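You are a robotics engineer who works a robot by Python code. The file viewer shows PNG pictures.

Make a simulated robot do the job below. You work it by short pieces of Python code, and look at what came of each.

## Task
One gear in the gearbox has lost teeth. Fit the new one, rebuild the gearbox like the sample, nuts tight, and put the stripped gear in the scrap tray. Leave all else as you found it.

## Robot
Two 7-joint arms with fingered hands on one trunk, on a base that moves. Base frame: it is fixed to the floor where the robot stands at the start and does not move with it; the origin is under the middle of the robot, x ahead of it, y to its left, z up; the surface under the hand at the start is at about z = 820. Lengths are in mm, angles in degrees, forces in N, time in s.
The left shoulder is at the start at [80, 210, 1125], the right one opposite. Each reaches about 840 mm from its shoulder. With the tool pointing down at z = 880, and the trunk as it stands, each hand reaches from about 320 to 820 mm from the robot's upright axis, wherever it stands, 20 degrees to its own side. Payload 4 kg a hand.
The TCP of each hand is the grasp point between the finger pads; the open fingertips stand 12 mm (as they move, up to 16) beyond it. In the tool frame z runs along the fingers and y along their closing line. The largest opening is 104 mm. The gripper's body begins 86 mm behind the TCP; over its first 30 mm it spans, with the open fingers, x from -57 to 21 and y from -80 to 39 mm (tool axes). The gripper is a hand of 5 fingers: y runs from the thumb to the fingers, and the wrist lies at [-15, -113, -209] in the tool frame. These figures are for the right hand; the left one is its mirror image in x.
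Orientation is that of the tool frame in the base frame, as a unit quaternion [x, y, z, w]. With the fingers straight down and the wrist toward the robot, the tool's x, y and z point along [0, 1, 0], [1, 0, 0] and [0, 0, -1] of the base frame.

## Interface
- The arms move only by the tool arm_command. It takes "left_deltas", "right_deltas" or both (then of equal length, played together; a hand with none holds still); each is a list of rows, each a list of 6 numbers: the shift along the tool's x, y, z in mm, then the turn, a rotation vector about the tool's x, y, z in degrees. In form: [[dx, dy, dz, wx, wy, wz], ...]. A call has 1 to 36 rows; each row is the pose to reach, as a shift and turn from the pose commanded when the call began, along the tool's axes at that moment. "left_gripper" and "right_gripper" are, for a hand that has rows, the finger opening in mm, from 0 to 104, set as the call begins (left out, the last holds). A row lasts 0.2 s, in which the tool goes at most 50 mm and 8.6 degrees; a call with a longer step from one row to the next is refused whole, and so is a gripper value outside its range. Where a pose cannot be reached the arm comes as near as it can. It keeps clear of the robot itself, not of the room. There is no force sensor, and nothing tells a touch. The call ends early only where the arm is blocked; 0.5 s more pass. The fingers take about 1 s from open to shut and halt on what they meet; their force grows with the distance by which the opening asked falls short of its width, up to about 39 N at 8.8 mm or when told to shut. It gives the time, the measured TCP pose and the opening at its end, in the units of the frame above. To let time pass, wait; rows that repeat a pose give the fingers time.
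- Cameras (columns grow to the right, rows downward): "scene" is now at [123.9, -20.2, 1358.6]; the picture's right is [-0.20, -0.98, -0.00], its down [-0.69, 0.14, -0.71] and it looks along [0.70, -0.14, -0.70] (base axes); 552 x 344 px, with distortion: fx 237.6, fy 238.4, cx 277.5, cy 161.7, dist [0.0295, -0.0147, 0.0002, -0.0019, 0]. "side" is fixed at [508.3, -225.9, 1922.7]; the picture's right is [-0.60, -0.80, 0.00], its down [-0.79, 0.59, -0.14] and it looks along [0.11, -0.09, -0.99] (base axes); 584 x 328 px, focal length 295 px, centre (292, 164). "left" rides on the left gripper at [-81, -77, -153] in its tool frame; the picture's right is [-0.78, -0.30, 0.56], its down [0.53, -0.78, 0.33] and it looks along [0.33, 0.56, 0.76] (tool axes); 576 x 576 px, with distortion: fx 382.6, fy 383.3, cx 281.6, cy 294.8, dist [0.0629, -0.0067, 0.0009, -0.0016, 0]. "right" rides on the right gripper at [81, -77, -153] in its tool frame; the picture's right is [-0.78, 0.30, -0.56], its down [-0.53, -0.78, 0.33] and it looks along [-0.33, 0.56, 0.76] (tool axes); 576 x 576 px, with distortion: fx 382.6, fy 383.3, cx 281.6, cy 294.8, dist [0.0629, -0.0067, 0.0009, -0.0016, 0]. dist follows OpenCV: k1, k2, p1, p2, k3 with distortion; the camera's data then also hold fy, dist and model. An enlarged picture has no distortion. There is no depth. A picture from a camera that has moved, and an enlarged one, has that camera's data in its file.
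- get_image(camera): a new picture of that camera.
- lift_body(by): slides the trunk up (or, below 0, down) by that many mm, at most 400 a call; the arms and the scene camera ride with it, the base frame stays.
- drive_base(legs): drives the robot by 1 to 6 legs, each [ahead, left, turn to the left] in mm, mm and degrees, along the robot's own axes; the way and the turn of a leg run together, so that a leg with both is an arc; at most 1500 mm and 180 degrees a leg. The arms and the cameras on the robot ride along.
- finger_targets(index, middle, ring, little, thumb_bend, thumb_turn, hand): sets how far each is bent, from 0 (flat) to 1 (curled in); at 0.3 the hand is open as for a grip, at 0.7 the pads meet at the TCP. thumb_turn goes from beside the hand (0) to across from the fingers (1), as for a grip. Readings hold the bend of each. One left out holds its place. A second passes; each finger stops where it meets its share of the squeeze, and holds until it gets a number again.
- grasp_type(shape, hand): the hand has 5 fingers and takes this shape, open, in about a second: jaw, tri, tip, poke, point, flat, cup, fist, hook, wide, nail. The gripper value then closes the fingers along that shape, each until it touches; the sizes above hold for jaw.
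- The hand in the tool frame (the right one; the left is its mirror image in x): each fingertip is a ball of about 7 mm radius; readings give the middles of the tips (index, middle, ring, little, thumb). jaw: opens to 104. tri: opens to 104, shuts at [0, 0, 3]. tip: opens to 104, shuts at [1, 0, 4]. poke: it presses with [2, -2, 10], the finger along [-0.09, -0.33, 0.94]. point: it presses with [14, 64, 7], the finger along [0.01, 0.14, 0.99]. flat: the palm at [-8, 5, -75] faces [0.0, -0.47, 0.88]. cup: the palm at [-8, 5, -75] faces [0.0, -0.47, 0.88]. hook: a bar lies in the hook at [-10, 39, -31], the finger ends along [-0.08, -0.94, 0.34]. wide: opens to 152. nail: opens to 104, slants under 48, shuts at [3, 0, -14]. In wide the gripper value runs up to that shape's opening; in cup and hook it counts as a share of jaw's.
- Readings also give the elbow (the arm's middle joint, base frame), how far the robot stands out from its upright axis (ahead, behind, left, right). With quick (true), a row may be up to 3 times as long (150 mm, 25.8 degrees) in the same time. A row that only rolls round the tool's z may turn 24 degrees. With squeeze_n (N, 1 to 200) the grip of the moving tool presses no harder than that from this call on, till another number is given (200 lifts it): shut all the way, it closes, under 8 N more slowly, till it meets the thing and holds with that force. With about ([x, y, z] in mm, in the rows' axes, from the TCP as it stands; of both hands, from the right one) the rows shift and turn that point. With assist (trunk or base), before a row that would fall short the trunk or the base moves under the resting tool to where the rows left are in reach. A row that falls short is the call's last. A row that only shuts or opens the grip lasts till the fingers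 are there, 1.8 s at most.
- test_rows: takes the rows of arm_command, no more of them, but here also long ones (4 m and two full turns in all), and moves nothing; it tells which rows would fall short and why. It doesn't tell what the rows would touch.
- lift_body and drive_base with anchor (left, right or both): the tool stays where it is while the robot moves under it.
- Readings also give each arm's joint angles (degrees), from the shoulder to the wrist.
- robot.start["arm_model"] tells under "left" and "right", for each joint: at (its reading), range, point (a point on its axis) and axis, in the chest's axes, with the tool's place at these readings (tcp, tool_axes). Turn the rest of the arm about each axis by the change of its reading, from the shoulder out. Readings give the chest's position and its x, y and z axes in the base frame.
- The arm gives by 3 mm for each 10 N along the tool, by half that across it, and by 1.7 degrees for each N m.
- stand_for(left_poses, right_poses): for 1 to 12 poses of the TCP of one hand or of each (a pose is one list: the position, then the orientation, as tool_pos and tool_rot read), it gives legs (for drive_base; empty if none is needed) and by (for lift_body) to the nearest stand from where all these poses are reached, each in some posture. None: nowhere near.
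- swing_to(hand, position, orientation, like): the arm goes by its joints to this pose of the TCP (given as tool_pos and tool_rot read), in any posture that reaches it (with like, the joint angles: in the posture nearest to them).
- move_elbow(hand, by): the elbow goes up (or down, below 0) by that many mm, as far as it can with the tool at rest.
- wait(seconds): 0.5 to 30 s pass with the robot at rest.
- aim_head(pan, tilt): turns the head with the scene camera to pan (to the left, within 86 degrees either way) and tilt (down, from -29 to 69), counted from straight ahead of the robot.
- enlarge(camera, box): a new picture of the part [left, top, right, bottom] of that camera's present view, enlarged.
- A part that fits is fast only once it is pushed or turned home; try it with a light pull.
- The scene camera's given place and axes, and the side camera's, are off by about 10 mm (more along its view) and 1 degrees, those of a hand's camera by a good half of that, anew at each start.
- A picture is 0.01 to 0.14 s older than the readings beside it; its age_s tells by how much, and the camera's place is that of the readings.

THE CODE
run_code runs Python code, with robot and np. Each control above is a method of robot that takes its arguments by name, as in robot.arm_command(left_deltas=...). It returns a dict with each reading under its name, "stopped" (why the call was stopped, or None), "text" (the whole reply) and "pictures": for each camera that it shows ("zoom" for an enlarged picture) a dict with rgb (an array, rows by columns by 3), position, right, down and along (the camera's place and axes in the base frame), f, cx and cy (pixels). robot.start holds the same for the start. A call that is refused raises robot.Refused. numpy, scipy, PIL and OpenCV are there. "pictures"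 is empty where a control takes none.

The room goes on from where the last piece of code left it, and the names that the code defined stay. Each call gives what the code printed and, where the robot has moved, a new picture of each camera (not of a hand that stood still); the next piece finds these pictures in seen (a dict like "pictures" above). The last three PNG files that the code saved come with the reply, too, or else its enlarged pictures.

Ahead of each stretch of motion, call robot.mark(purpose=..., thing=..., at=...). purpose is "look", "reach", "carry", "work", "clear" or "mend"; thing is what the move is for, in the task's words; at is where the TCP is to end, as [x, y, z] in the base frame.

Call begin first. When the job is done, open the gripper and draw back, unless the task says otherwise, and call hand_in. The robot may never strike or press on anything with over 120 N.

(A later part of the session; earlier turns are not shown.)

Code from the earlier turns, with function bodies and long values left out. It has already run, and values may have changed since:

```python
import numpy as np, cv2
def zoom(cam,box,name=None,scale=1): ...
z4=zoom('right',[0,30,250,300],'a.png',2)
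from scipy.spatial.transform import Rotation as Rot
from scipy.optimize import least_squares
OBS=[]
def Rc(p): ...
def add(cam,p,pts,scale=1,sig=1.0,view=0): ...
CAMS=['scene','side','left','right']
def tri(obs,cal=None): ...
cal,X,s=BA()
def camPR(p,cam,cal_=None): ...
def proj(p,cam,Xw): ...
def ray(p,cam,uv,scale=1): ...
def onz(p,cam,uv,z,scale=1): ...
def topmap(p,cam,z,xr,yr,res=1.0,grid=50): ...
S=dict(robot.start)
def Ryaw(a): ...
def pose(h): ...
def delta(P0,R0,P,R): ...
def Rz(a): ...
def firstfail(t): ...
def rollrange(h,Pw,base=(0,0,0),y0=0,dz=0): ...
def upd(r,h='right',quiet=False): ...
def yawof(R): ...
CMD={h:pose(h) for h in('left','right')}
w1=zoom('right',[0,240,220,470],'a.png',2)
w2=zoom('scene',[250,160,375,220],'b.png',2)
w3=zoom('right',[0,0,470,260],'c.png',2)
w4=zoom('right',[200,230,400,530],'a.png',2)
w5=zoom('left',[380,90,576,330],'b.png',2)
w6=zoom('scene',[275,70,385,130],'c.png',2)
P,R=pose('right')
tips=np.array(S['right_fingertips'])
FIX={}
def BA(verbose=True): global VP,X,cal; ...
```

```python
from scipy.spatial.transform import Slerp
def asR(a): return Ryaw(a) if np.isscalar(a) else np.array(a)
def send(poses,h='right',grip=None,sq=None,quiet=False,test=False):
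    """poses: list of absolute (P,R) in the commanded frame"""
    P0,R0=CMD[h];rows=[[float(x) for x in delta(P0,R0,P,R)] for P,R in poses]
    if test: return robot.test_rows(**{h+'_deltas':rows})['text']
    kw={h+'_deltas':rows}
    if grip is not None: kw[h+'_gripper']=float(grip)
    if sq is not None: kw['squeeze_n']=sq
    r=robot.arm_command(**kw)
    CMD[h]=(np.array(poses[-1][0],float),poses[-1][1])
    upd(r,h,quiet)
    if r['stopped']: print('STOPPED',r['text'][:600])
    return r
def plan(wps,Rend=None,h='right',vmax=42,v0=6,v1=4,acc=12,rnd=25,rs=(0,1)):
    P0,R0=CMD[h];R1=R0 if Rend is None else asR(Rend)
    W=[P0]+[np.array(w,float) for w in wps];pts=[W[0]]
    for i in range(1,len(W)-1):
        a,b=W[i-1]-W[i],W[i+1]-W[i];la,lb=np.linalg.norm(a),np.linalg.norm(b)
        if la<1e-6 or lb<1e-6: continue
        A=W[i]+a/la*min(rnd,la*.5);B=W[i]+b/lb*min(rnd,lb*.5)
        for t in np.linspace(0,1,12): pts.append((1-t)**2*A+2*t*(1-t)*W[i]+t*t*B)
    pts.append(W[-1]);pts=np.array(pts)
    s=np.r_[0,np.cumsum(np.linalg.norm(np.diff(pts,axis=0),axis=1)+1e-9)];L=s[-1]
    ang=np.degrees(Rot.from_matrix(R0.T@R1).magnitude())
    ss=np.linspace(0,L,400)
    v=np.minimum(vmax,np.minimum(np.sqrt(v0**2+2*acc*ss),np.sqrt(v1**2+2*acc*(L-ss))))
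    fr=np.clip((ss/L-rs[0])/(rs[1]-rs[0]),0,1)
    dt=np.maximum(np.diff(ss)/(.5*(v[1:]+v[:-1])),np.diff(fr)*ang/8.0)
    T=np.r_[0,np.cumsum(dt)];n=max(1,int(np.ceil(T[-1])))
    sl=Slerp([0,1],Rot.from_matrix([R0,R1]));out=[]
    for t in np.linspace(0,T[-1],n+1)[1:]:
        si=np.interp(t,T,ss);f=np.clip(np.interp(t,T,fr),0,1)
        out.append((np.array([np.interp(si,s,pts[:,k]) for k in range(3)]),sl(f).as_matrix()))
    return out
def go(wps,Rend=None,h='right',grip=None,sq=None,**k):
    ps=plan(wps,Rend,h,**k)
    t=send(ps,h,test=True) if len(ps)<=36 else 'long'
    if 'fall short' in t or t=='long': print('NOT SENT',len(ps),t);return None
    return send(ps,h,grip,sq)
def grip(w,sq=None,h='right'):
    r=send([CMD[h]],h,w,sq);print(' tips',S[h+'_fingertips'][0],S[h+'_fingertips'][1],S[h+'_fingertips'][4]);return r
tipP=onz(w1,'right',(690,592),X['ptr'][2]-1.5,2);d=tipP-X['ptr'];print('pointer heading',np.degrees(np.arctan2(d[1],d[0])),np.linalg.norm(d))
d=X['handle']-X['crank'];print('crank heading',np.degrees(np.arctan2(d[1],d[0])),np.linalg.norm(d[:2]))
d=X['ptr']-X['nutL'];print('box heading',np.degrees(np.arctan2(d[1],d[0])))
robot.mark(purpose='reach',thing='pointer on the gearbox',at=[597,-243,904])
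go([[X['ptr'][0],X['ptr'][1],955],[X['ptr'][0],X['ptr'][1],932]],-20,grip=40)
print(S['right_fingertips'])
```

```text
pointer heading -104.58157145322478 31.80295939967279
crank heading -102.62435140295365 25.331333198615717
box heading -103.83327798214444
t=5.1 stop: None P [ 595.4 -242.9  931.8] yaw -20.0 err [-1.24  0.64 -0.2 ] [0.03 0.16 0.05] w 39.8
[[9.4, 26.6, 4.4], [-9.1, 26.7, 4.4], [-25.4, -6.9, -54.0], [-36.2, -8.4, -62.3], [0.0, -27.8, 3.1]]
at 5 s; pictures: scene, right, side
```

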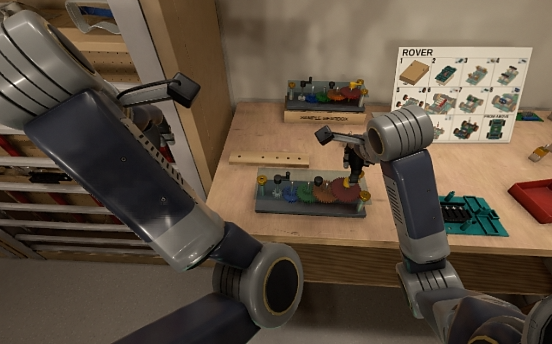

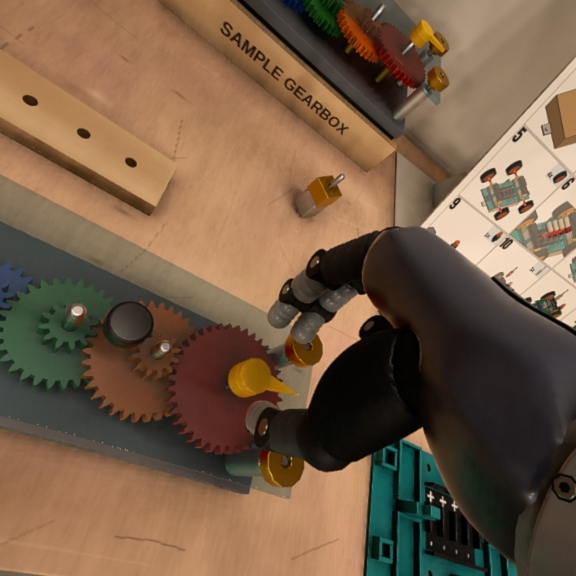

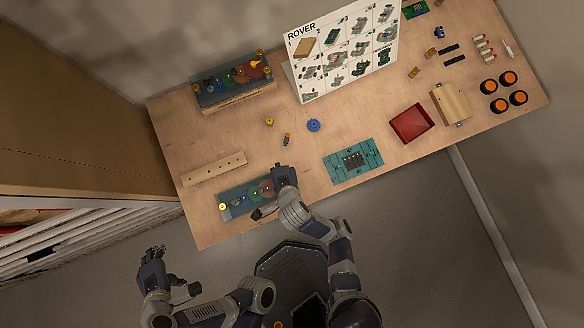

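```python
def pp(w,c,pts,scale=2):
    out={}
    for k,v in pts.items():
        u=proj(w,c,v)[0]
        if (0<u).all() and (u<w['rgb'].shape[1::-1]).all(): out[k]=[float(a) for a in np.round((u+.5)*scale-.5,0)]
    print(c,out)
def tipsW(h='right'):
    P,R=pose(h);t=np.array(S[h+'_fingertips']);return {n:P+R@t[i] for i,n in((0,'idx'),(1,'mid'),(4,'thb'))}
w1=zoom('right',[190,280,350,500],'a.png',2);pp(w1,'right',{**X,**tipsW()})
w2=zoom('right',[0,70,200,380],'b.png',2);pp(w2,'right',X)
w3=zoom('scene',[310,150,385,205],'c.png',2);pp(w3,'scene',{**X,**tipsW()})
```

```text
right {'bNR': [444.0, 1111.0], 'cFR': [813.0, 300.0], 'nutF': [760.0, 334.0], 'nutN': [642.0, 938.0], 'ptr': [478.0, 484.0], 'sO': [1.0, 329.0], 'idx': [595.0, 185.0], 'mid': [731.0, 273.0], 'thb': [501.0, 723.0]}
right {'h3': [165.0, 110.0], 'h4': [351.0, 224.0], 'h5': [521.0, 326.0], 'knob': [510.0, 915.0], 'ptr': [980.0, 1119.0], 'sG': [315.0, 872.0], 'sO': [641.0, 1010.0]}
scene {'cFR': [746.0, 272.0], 'knob': [186.0, 367.0], 'nutF': [700.0, 281.0], 'nutN': [773.0, 560.0], 'ptr': [558.0, 381.0], 'sG': [64.0, 410.0], 'sO': [293.0, 419.0], 'idx': [527.0, 206.0], 'mid': [622.0, 216.0], 'thb': [593.0, 415.0]}
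at 5 s; pictures: a.png, b.png, c.png
```

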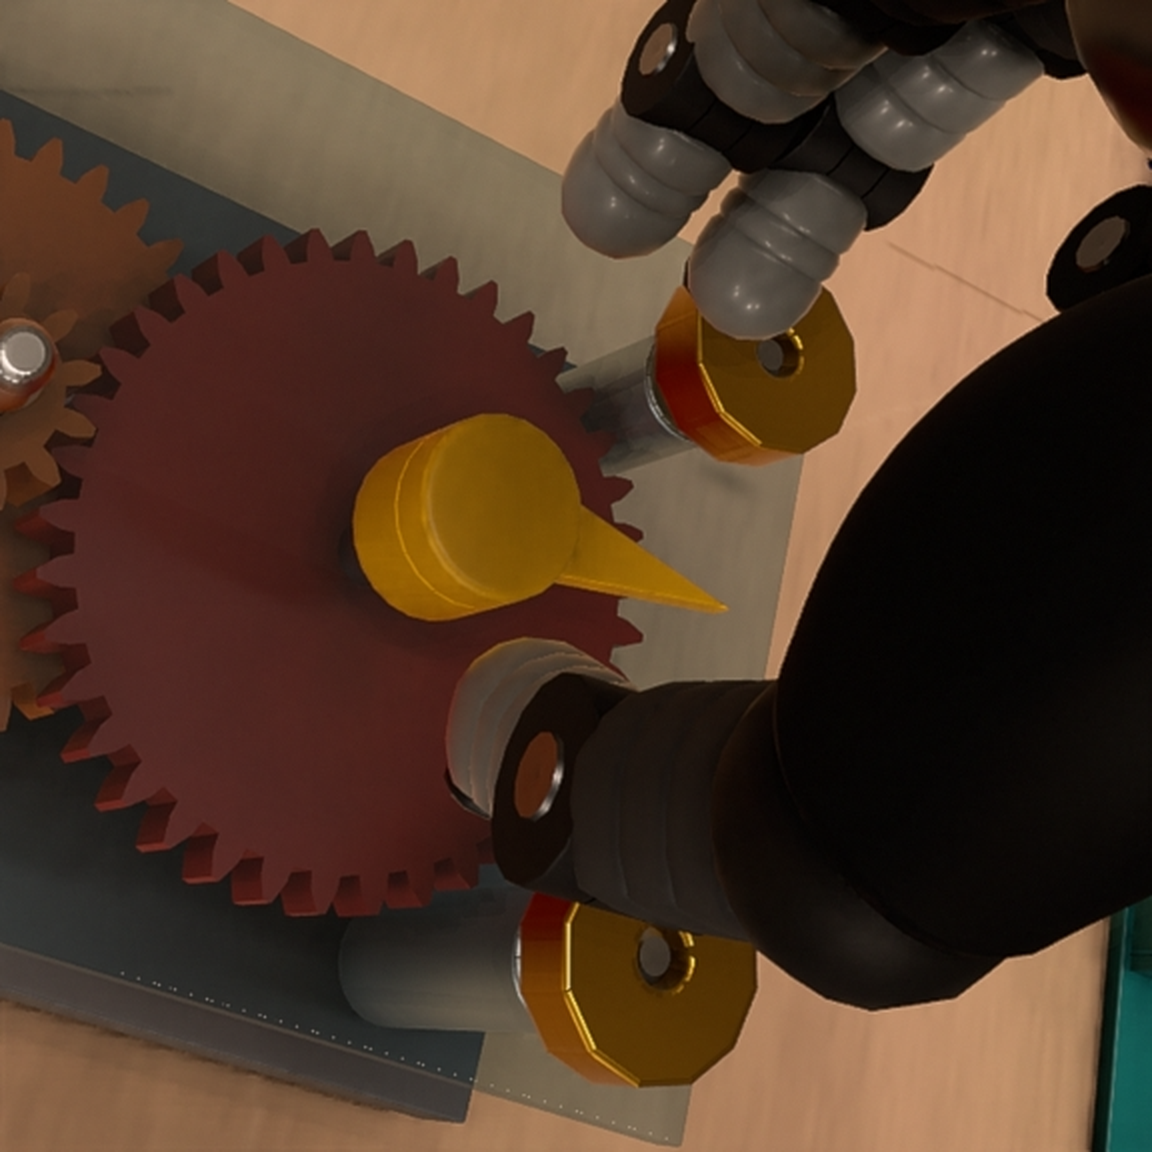

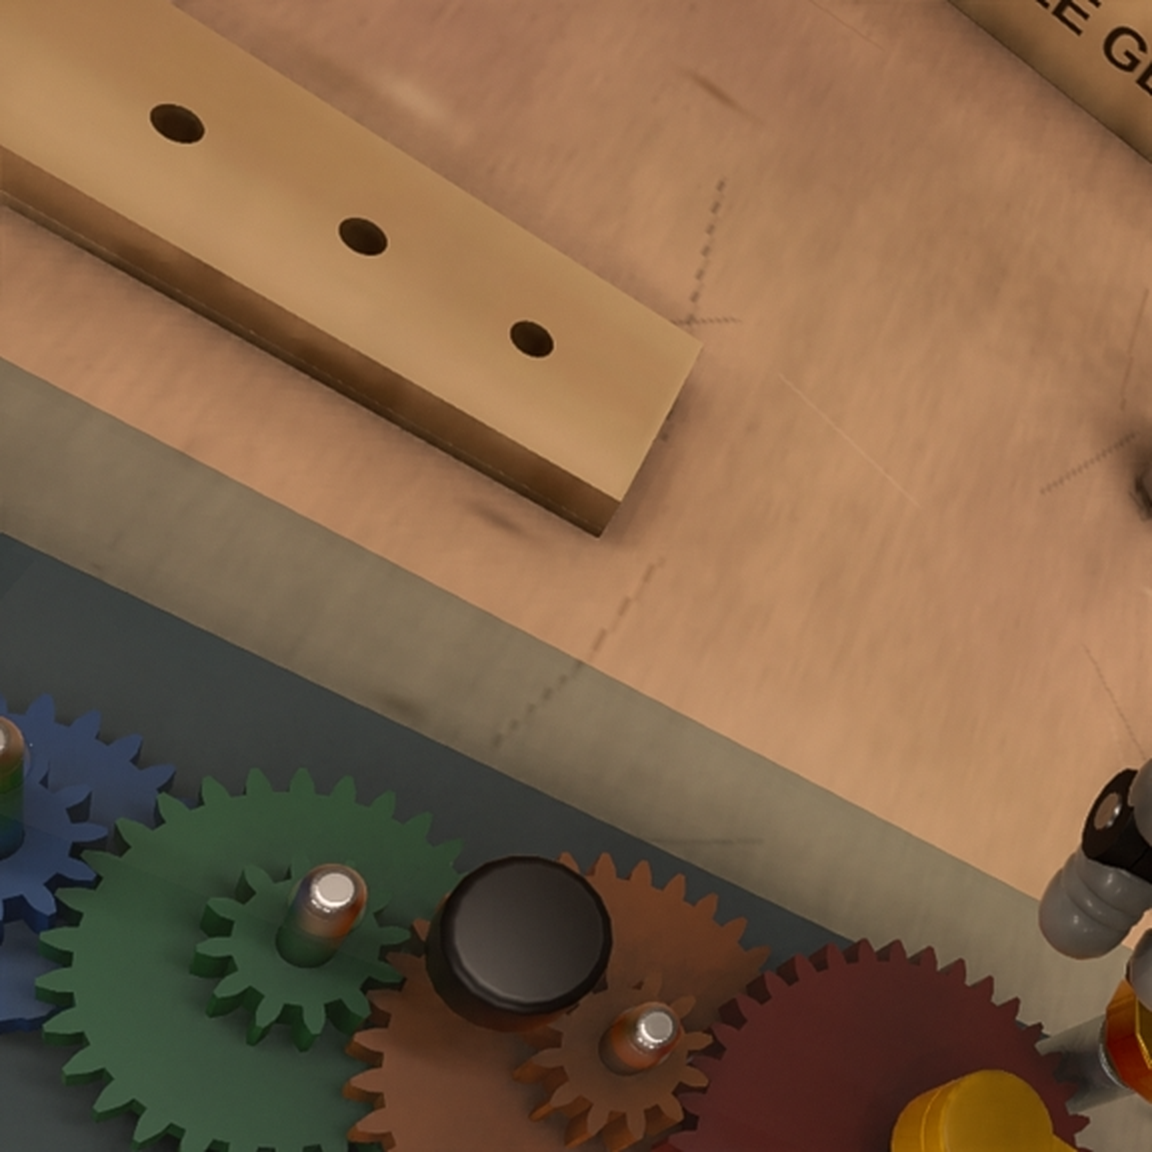

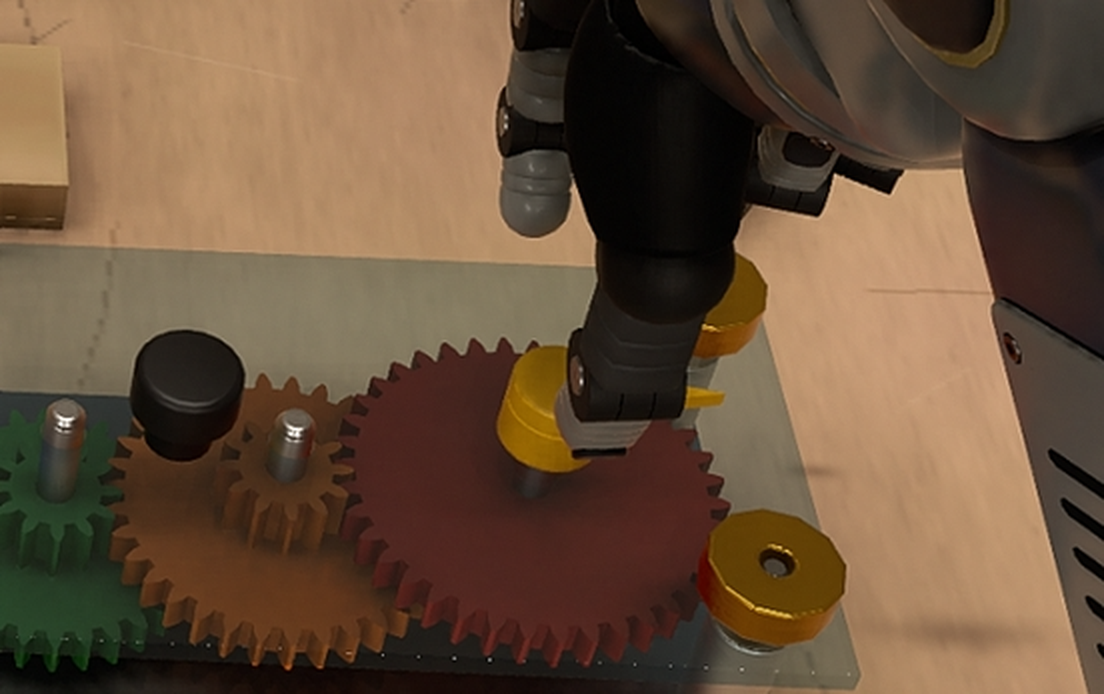

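```python
P,R=pose('right');print('cam in tool',R.T@(w1['position']-P), (R.T@Rc(w1)).ravel().round(4))
P_,R_=np.array(robot.start['right_tool_pos']),Rot.from_quat(robot.start['right_tool_rot']).as_matrix();print(R_.T@(z4['position']-P_),(R_.T@Rc(z4)).ravel().round(4))
tw=tipsW()
FIX['fi2']=tw['idx'];FIX['fm2']=tw['mid']
add('right',w1,dict(ptr=(502,507),nutF=(781,354),nutN=(667,959),sO=(25,353),bNR=(467,1121)),2,view=2)
OBS.pop()
add('right',w1,dict(fi2=(620,198),fm2=(755,275)),2,view=2,sig=4)
add('right',w2,dict(h3=(177,123),h4=(363,236),h5=(531,338),sG=(335,888),knob=(527,933),sO=(656,1026)),2,view=2)
add('scene',w3,dict(knob=(188,366),sG=(66,409),sO=(296,418),nutN=(777,561)),2,view=2)
add('scene',w3,dict(fi2=(533,203)),2,view=2,sig=2)
BA();print(VP)
```

```text
cam in tool [  82.12  -79.09 -153.12] [-0.78 -0.53 -0.34  0.3  -0.78  0.55 -0.56  0.33  0.76]
[  81.72  -78.22 -152.77] [-0.78 -0.53 -0.33  0.29 -0.78  0.56 -0.56  0.33  0.76]
scene [ 2.64 -5.13  6.47 -0.23 -0.43 -0.72] sd [2.03 1.94 2.47 0.17 0.17 0.17]
side [ 0.2  -0.53 -2.01 -0.37  0.06 -0.37] sd [3.93 4.41 3.63 0.24 0.22 0.14]
left [-1.28 -3.71 -0.54  0.39  0.03 -0.37] sd [1.87 1.69 2.08 0.19 0.2  0.21]
right [  1.77  -2.03 -13.14   0.17   0.11   0.23] sd [0.8  0.76 1.84 0.16 0.18 0.14]
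rms 0.45297467840596206 worst [('fi0', 'right', 1, array([2.7, 0.6])), ('ft0', 'right', 1, array([ 2.1, -2. ])), ('fm0', 'right', 1, array([1.4, 0.7])), ('fi2', 'right', 2, array([-0.8, -1.4]))]
bNR [ 529.47 -278.32  840.1 ] [1.1  0.96 1.62]
cFL [698.47 -28.84 887.87] [1.28 1.14 1.89]
cFR [ 630.48 -303.46  888.21] [1.05 0.86 1.65]
crank [635.03 -70.5  909.29] [1.2  1.08 1.76]
h2 [788.47 -52.8  837.39] [1.56 1.23 2.29]
h3 [777.57 -96.33 837.49] [1.29 1.13 1.9 ]
h4 [ 769.16 -130.23  837.43] [1.31 1.09 1.92]
h5 [ 760.55 -164.01  837.94] [1.24 1.05 1.86]
handle [629.51 -95.09 926.16] [1.17 1.05 1.68]
knob [ 609.84 -169.8   909.51] [0.93 0.92 1.46]
mot [ 803.65 -343.75  884.68] [1.34 1.01 1.76]
nutF [ 618.74 -284.23  901.79] [0.89 0.83 1.37]
nutL [644.71 -31.78 901.13] [1.19 1.12 1.81]
nutN [ 549.14 -267.1   901.9 ] [0.92 0.85 1.33]
ptr [ 592.76 -240.66  909.41] [0.88 0.85 1.35]
sB [ 625.97 -107.24  894.72] [1.16 1.05 1.73]
sG [ 615.61 -147.9   894.84] [0.96 0.96 1.52]
sO [ 604.85 -192.6   894.51] [0.89 0.91 1.41]
{('left', 0): array([ 0.06, -0.04, -0.05,  0.01,  0.02, -0.01]), ('left', 1): array([-0.07,  0.02,  0.05, -0.  , -0.02,  0.  ]), ('right', 0): array([-0.13, -0.18,  0.02,  0.01, -0.06, -0.02]), ('right', 1): array([ 0.33,  0.6 , -0.08, -0.04,  0.1 ,  0.  ]), ('right', 2): array([-0.35, -0.14, -0.01,  0.01, -0.04,  0.02]), ('scene', 0): array([ 0.06, -0.18,  0.06,  0.03,  0.03,  0.  ]), ('scene', 1): array([-0.01,  0.1 , -0.1 , -0.  , -0.  , -0.01]), ('scene', 2): array([-0.01,  0.02,  0.02, -0.01, -0.01, -0.  ])}
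at 5 s; pictures: none, as the robot has not moved
```

```python
def rebase(g=1.0,h='right'):
    P,R=pose(h);Pc,Rc_=CMD[h]
    CMD[h]=(Pc+g*(P-Pc),Rot.from_rotvec(g*.5*Rot.from_matrix(R@Rc_.T).as_rotvec()).as_matrix()@Rc_)
rebase()
robot.mark(purpose='reach',thing='pointer on the gearbox',at=[593,-241,906])
go([[X['ptr'][0],X['ptr'][1],X['ptr'][2]-2.8]],-15,vmax=10)
w1=zoom('right',[190,280,350,460],'a.png',2);pp(w1,'right',{**X,**tipsW()})
w2=zoom('right',[0,70,200,380],'b.png',2);pp(w2,'right',X)
w3=zoom('scene',[310,150,385,205],'c.png',2);pp(w3,'scene',{**X,**tipsW()})
P,R=pose('right');print('cam in tool',R.T@(w1['position']-P), (R.T@Rc(w1)).ravel().round(4))
```

```text
t=6.1 stop: None P [ 592.4 -240.5  907.6] yaw -15.1 err [-0.36  0.16  0.99] [ 0.07 -0.09 -0.11] w 39.9
right {'cFR': [1071.0, 368.0], 'nutF': [1017.0, 395.0], 'ptr': [666.0, 539.0], 'sO': [62.0, 288.0], 'idx': [628.0, 237.0], 'mid': [790.0, 342.0], 'thb': [521.0, 879.0]}
right {'h3': [322.0, 31.0], 'h4': [495.0, 158.0], 'h5': [655.0, 273.0], 'knob': [626.0, 819.0], 'ptr': [1102.0, 1091.0], 'sB': [73.0, 562.0], 'sG': [424.0, 762.0], 'sO': [750.0, 944.0]}
scene {'cFR': [748.0, 272.0], 'knob': [188.0, 367.0], 'nutF': [702.0, 281.0], 'nutN': [775.0, 560.0], 'ptr': [561.0, 381.0], 'sG': [66.0, 409.0], 'sO': [296.0, 419.0], 'idx': [490.0, 301.0], 'mid': [582.0, 306.0], 'thb': [575.0, 510.0]}
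cam in tool [  82.48  -78.06 -152.96] [-0.78 -0.53 -0.33  0.3  -0.78  0.55 -0.56  0.33  0.76]
at 6 s; pictures: scene, right, side, a.png, b.png, c.png
```

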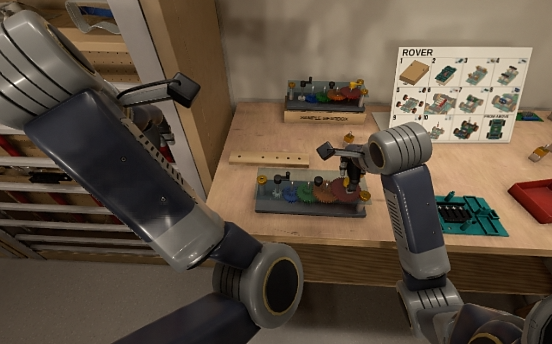

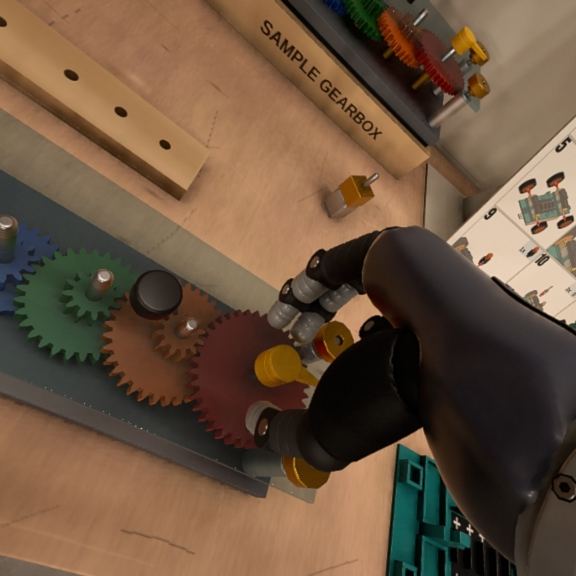

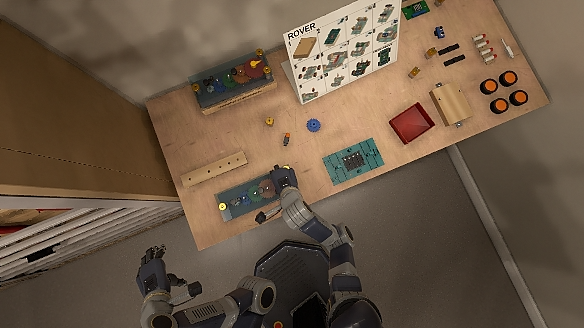

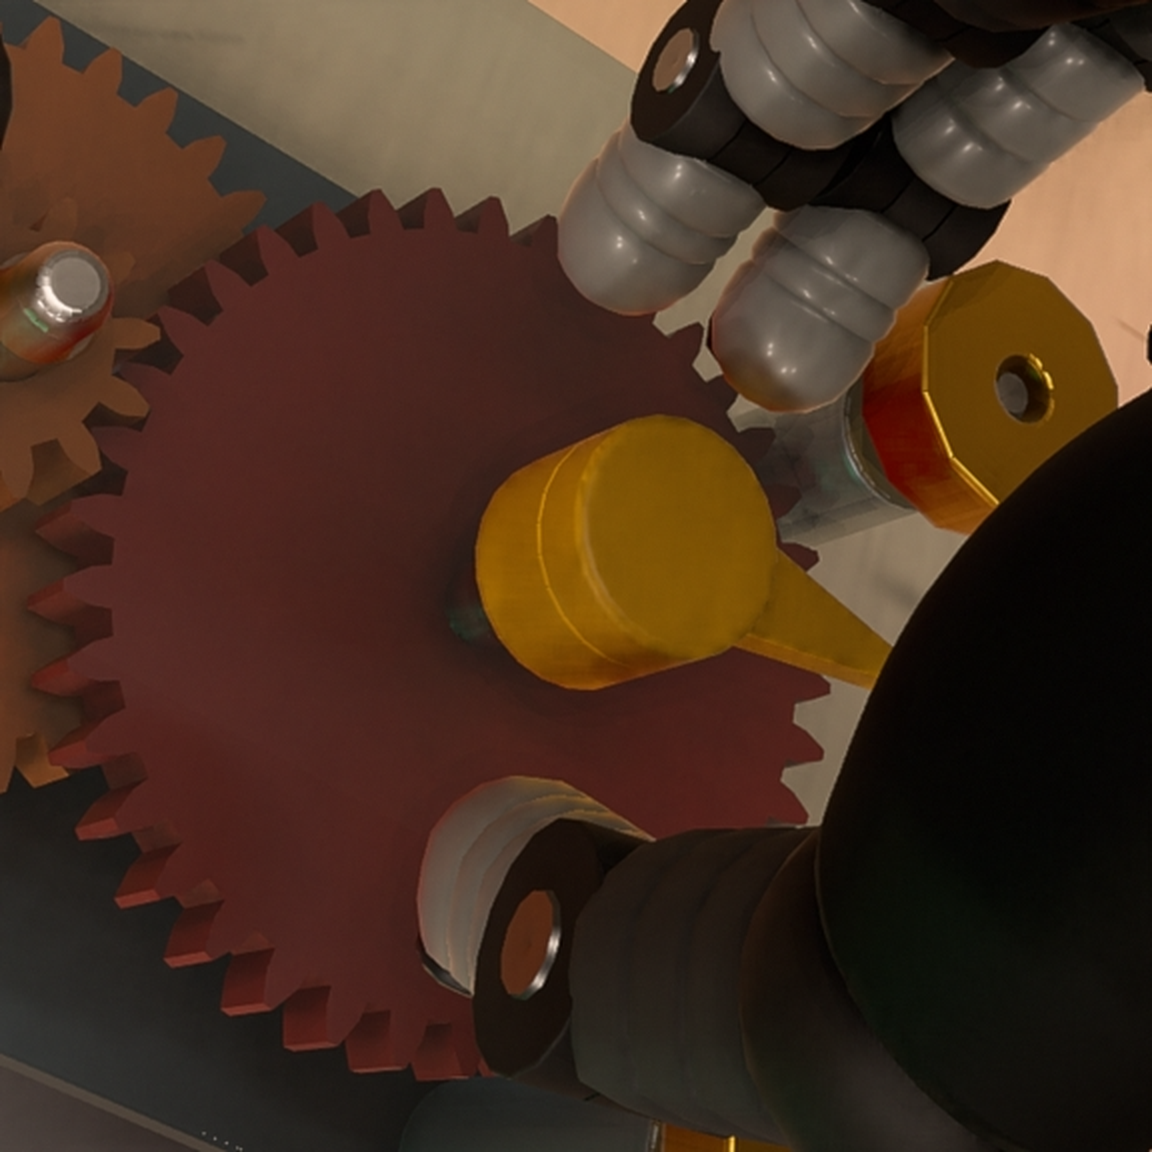

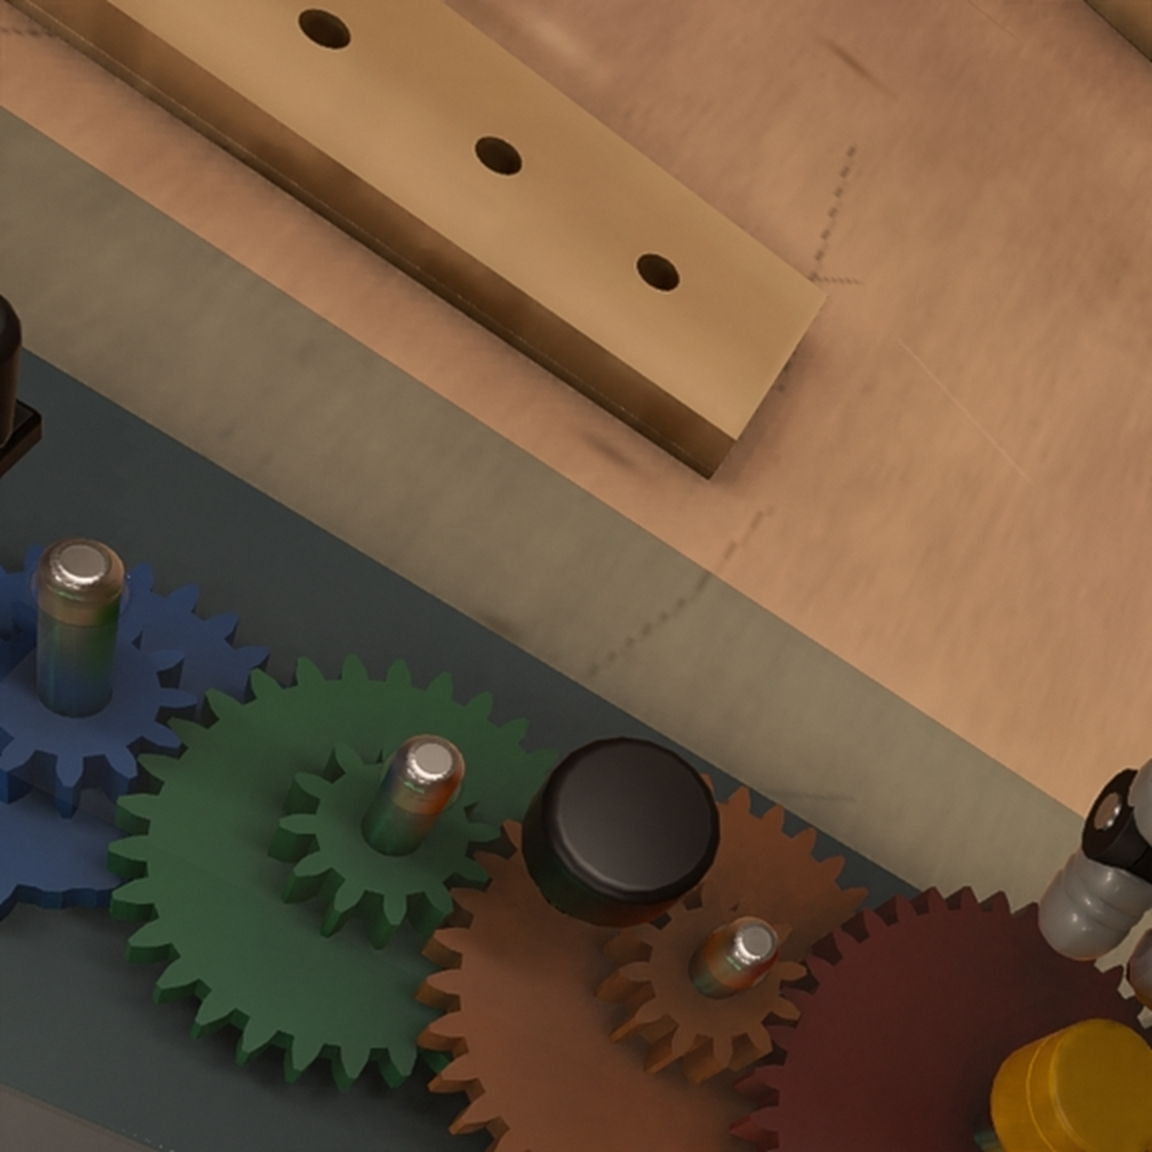

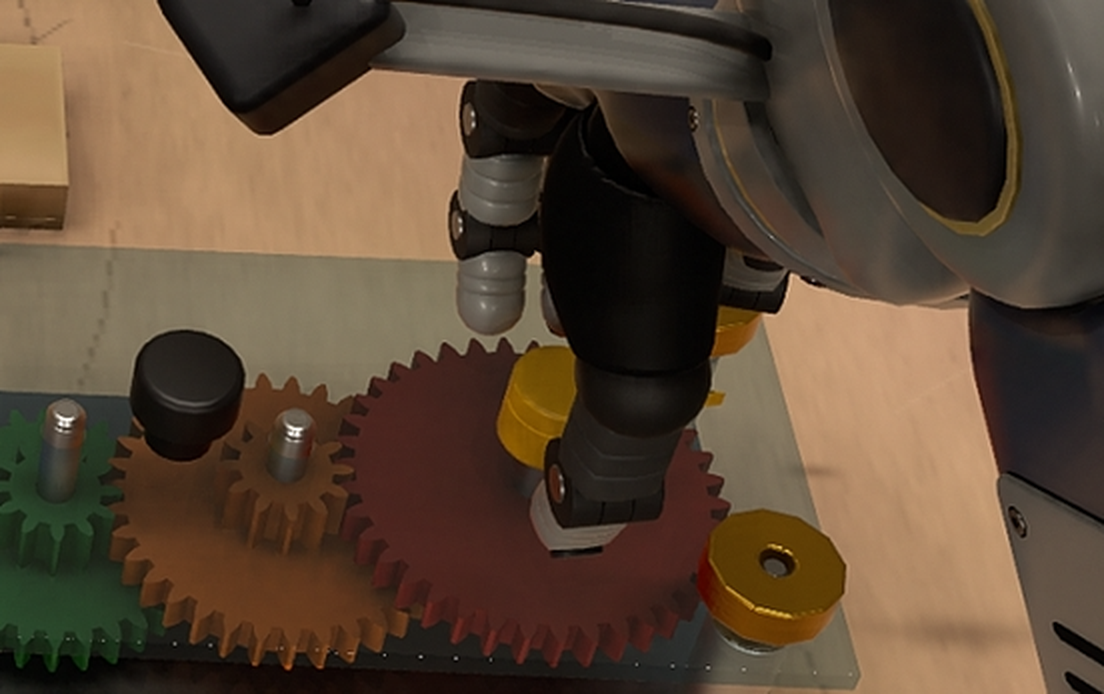

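```python
tw=tipsW();FIX['fi3']=tw['idx'];FIX['fm3']=tw['mid']
add('right',w1,dict(ptr=(679,538),nutF=(1026,388),sO=(76,283)),2,view=3)
add('right',w1,dict(fi3=(631,243),fm3=(789,336)),2,view=3,sig=5)
add('right',w2,dict(h3=(324,28),h4=(498,155),h5=(658,272),sB=(82,560),sG=(432,760),knob=(634,814)),2,view=3)
add('scene',w3,dict(knob=(188,366),sG=(66,409),sO=(296,418),nutN=(777,561)),2,view=3)
add('scene',w3,dict(fi3=(490,300)),2,view=3,sig=2)
BA()
print('TCP-ptr',pose('right')[0]-X['ptr'])
```

```text
scene [ 2.69 -4.72  7.38 -0.17 -0.4  -0.67] sd [1.95 1.89 2.34 0.16 0.17 0.16]
side [ 0.68 -0.26 -1.2  -0.35  0.04 -0.31] sd [3.9  4.37 3.51 0.24 0.22 0.13]
left [-0.88 -4.11 -0.43  0.44  0.02 -0.36] sd [1.81 1.64 2.01 0.18 0.2  0.21]
right [  1.48  -1.88 -12.9    0.19   0.17   0.32] sd [0.73 0.69 1.73 0.16 0.17 0.13]
rms 0.4649930580099637 worst [('fi0', 'right', 1, array([2.7, 0.5])), ('ft0', 'right', 1, array([ 2.3, -1.9])), ('fm0', 'right', 1, array([1.5, 0.6])), ('fi2', 'right', 2, array([-0.7, -1.5]))]
bNR [ 529.66 -278.34  840.34] [1.02 0.89 1.52]
cFL [698.73 -29.37 888.17] [1.22 1.05 1.77]
cFR [ 630.5  -303.58  888.38] [0.98 0.81 1.55]
crank [635.26 -70.95 909.55] [1.14 0.99 1.65]
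h2 [788.66 -53.37 837.8 ] [1.51 1.14 2.17]
h3 [777.7  -96.8  837.95] [1.22 1.03 1.75]
h4 [ 769.27 -130.65  837.88] [1.24 1.   1.77]
h5 [ 760.59 -164.44  838.32] [1.16 0.97 1.7 ]
handle [629.72 -95.51 926.4 ] [1.09 0.97 1.58]
knob [ 610.12 -170.06  909.69] [0.86 0.85 1.35]
mot [ 803.45 -344.04  885.08] [1.27 0.97 1.65]
nutF [ 618.92 -284.38  901.88] [0.79 0.77 1.23]
nutL [645.01 -32.27 901.37] [1.12 1.03 1.7 ]
nutN [ 549.27 -267.2   901.99] [0.83 0.78 1.22]
ptr [ 592.7  -240.84  909.75] [0.8  0.79 1.23]
sB [ 626.25 -107.68  894.91] [0.93 0.94 1.5 ]
sG [ 615.78 -148.22  895.1 ] [0.88 0.88 1.4 ]
sO [ 604.99 -192.87  894.81] [0.81 0.83 1.29]
TCP-ptr [-0.3   0.34 -2.15]
at 6 s; pictures: none, as the robot has not moved
```

```python
robot.mark(purpose='work',thing='pointer',at=[593,-241,916])
grip(0,20)
w0=zoom('right',[190,280,350,460],'a.png',2)
def up(dz,n,h='right',**k):
    P,R=CMD[h];return send([(P+[0,0,dz*(i+1)/n],R) for i in range(n)],h,**k)
up(8,3);print(S['right_fingertips'])
w1=zoom('right',[190,280,350,460],'b.png',2)
w3=zoom('scene',[310,150,385,215],'c.png',2)
```

```text
t=7.8 stop: None P [ 592.8 -240.4  907.9] yaw -15.3 err [0.04 0.26 1.29] [ 0.   -0.   -0.27] w 11.7
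 tips [9.0, 9.9, 4.1] [-9.3, 13.9, 3.0] [1.2, -12.8, 3.3]
t=8.8 stop: None P [ 593.1 -241.2  914.5] yaw -15.1 err [ 0.34 -0.54 -0.11] [ 0.   -0.   -0.11] w 9.0
[[9.4, 9.3, 4.6], [-9.2, 13.1, 4.3], [-24.3, -5.9, -63.1], [-35.8, -7.3, -70.5], [1.2, -12.8, 3.3]]
at 9 s; pictures: scene, right, side, a.png, b.png, c.png
```

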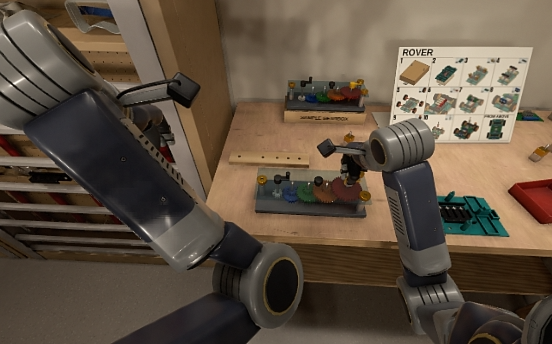

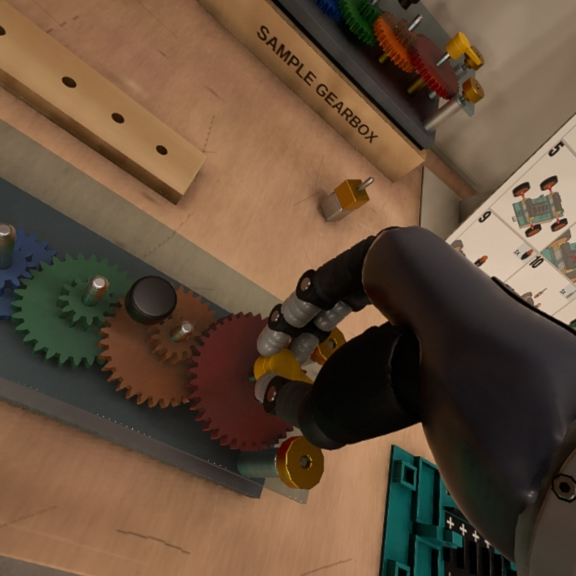

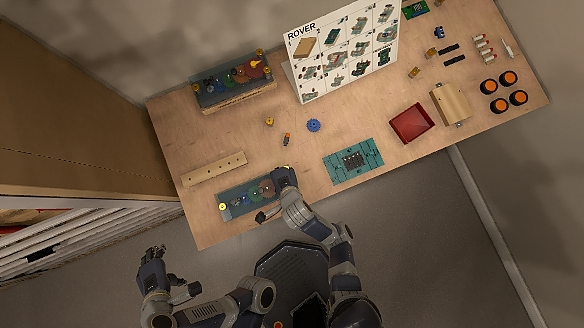

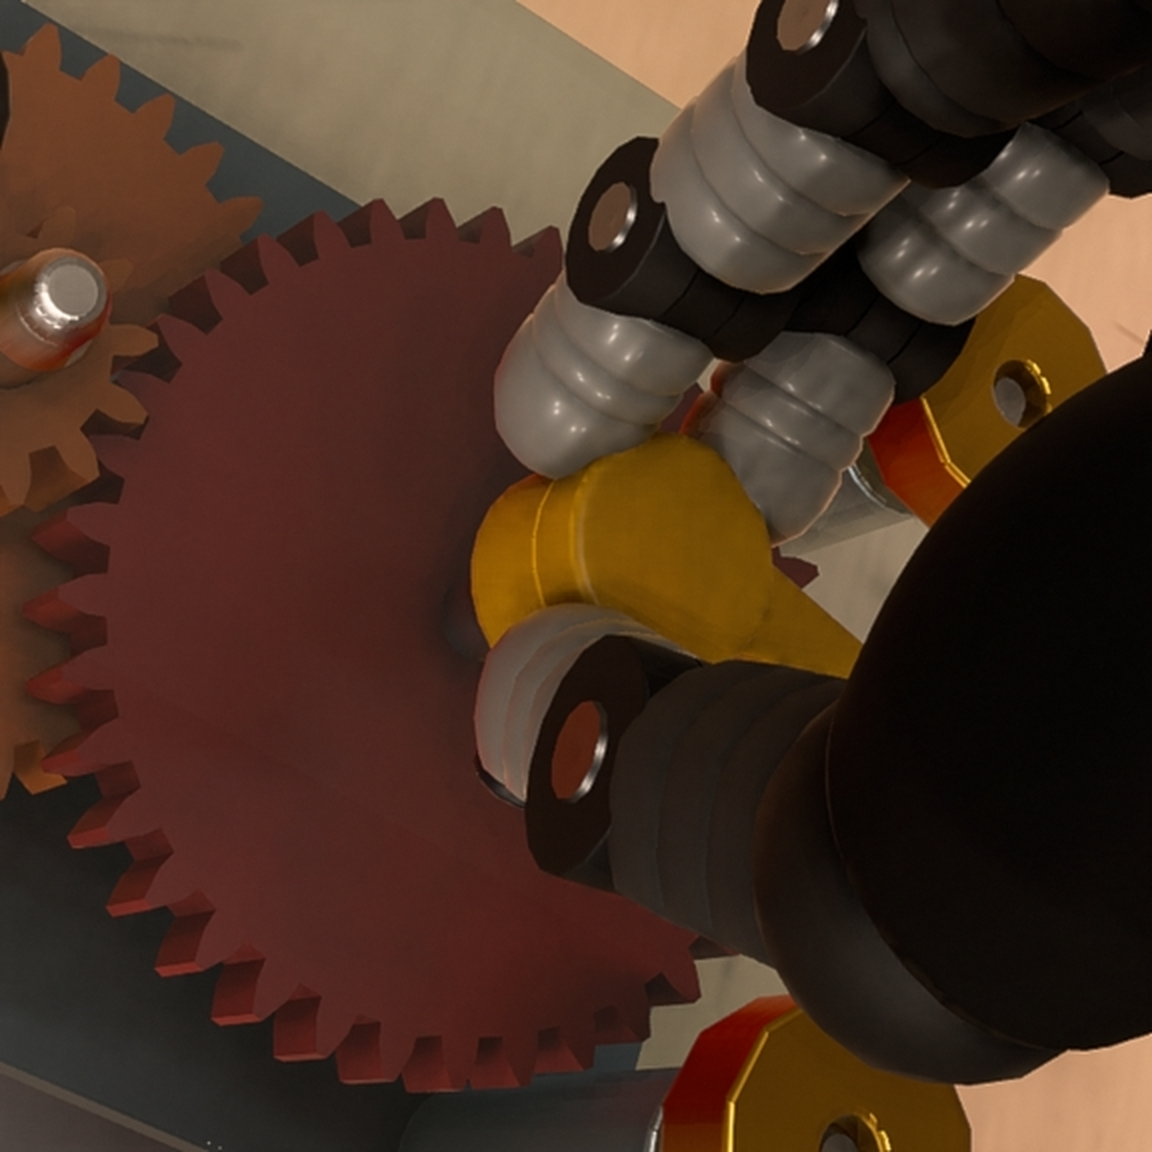

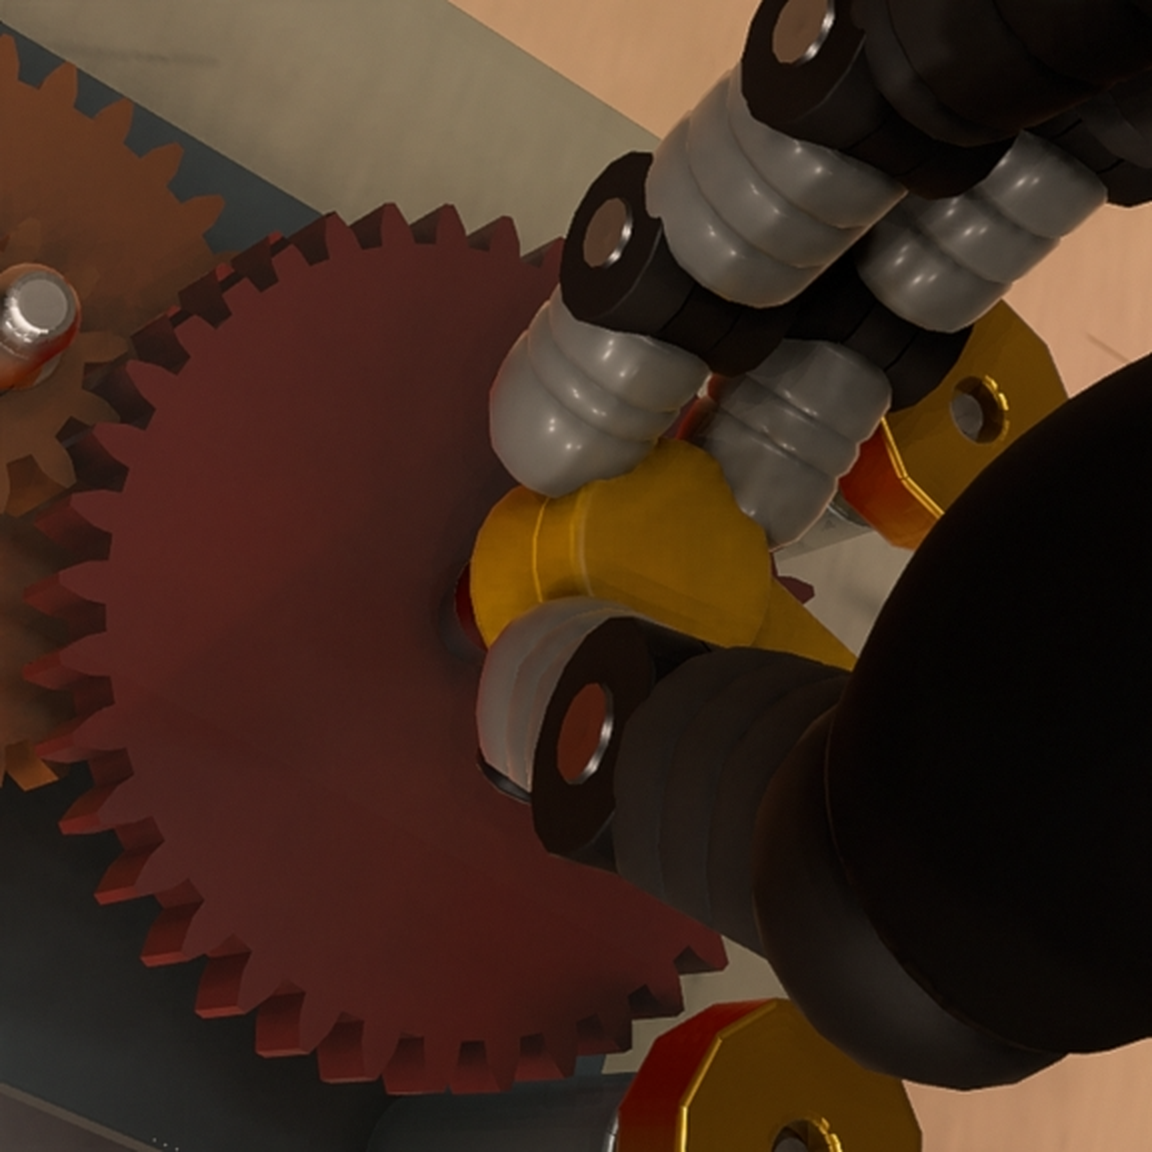

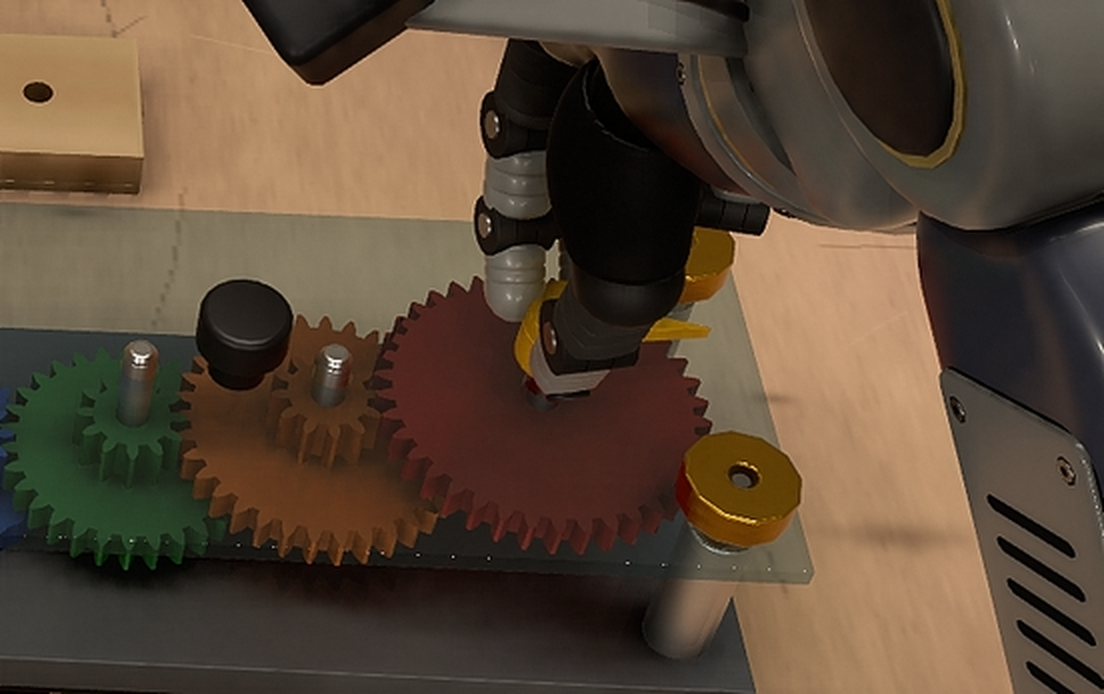

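```python
up(7,4);print(S['right_fingertips'])
w1=zoom('right',[150,260,370,500],'b.png',2)
w3=zoom('scene',[290,150,385,225],'c.png',2);pp(w3,'scene',X)
```

```text
t=9.9 stop: None P [ 592.  -239.7  923.7] yaw -15.3 err [-0.76  0.96  2.09] [ 0.07 -0.09 -0.27] w 9.1
[[8.9, 7.7, 3.2], [-9.2, 13.1, 4.3], [-25.2, -4.3, -65.5], [-36.7, -6.3, -69.7], [1.2, -12.8, 3.3]]
scene {'bNR': [820.0, 600.0], 'cFR': [789.0, 199.0], 'h4': [95.0, 75.0], 'h5': [198.0, 79.0], 'handle': [93.0, 212.0], 'knob': [378.0, 269.0], 'nutF': [755.0, 206.0], 'nutN': [809.0, 410.0], 'ptr': [652.0, 279.0], 'sB': [135.0, 293.0], 'sG': [289.0, 300.0], 'sO': [457.0, 307.0]}
at 10 s; pictures: scene, right, side, b.png, c.png
```

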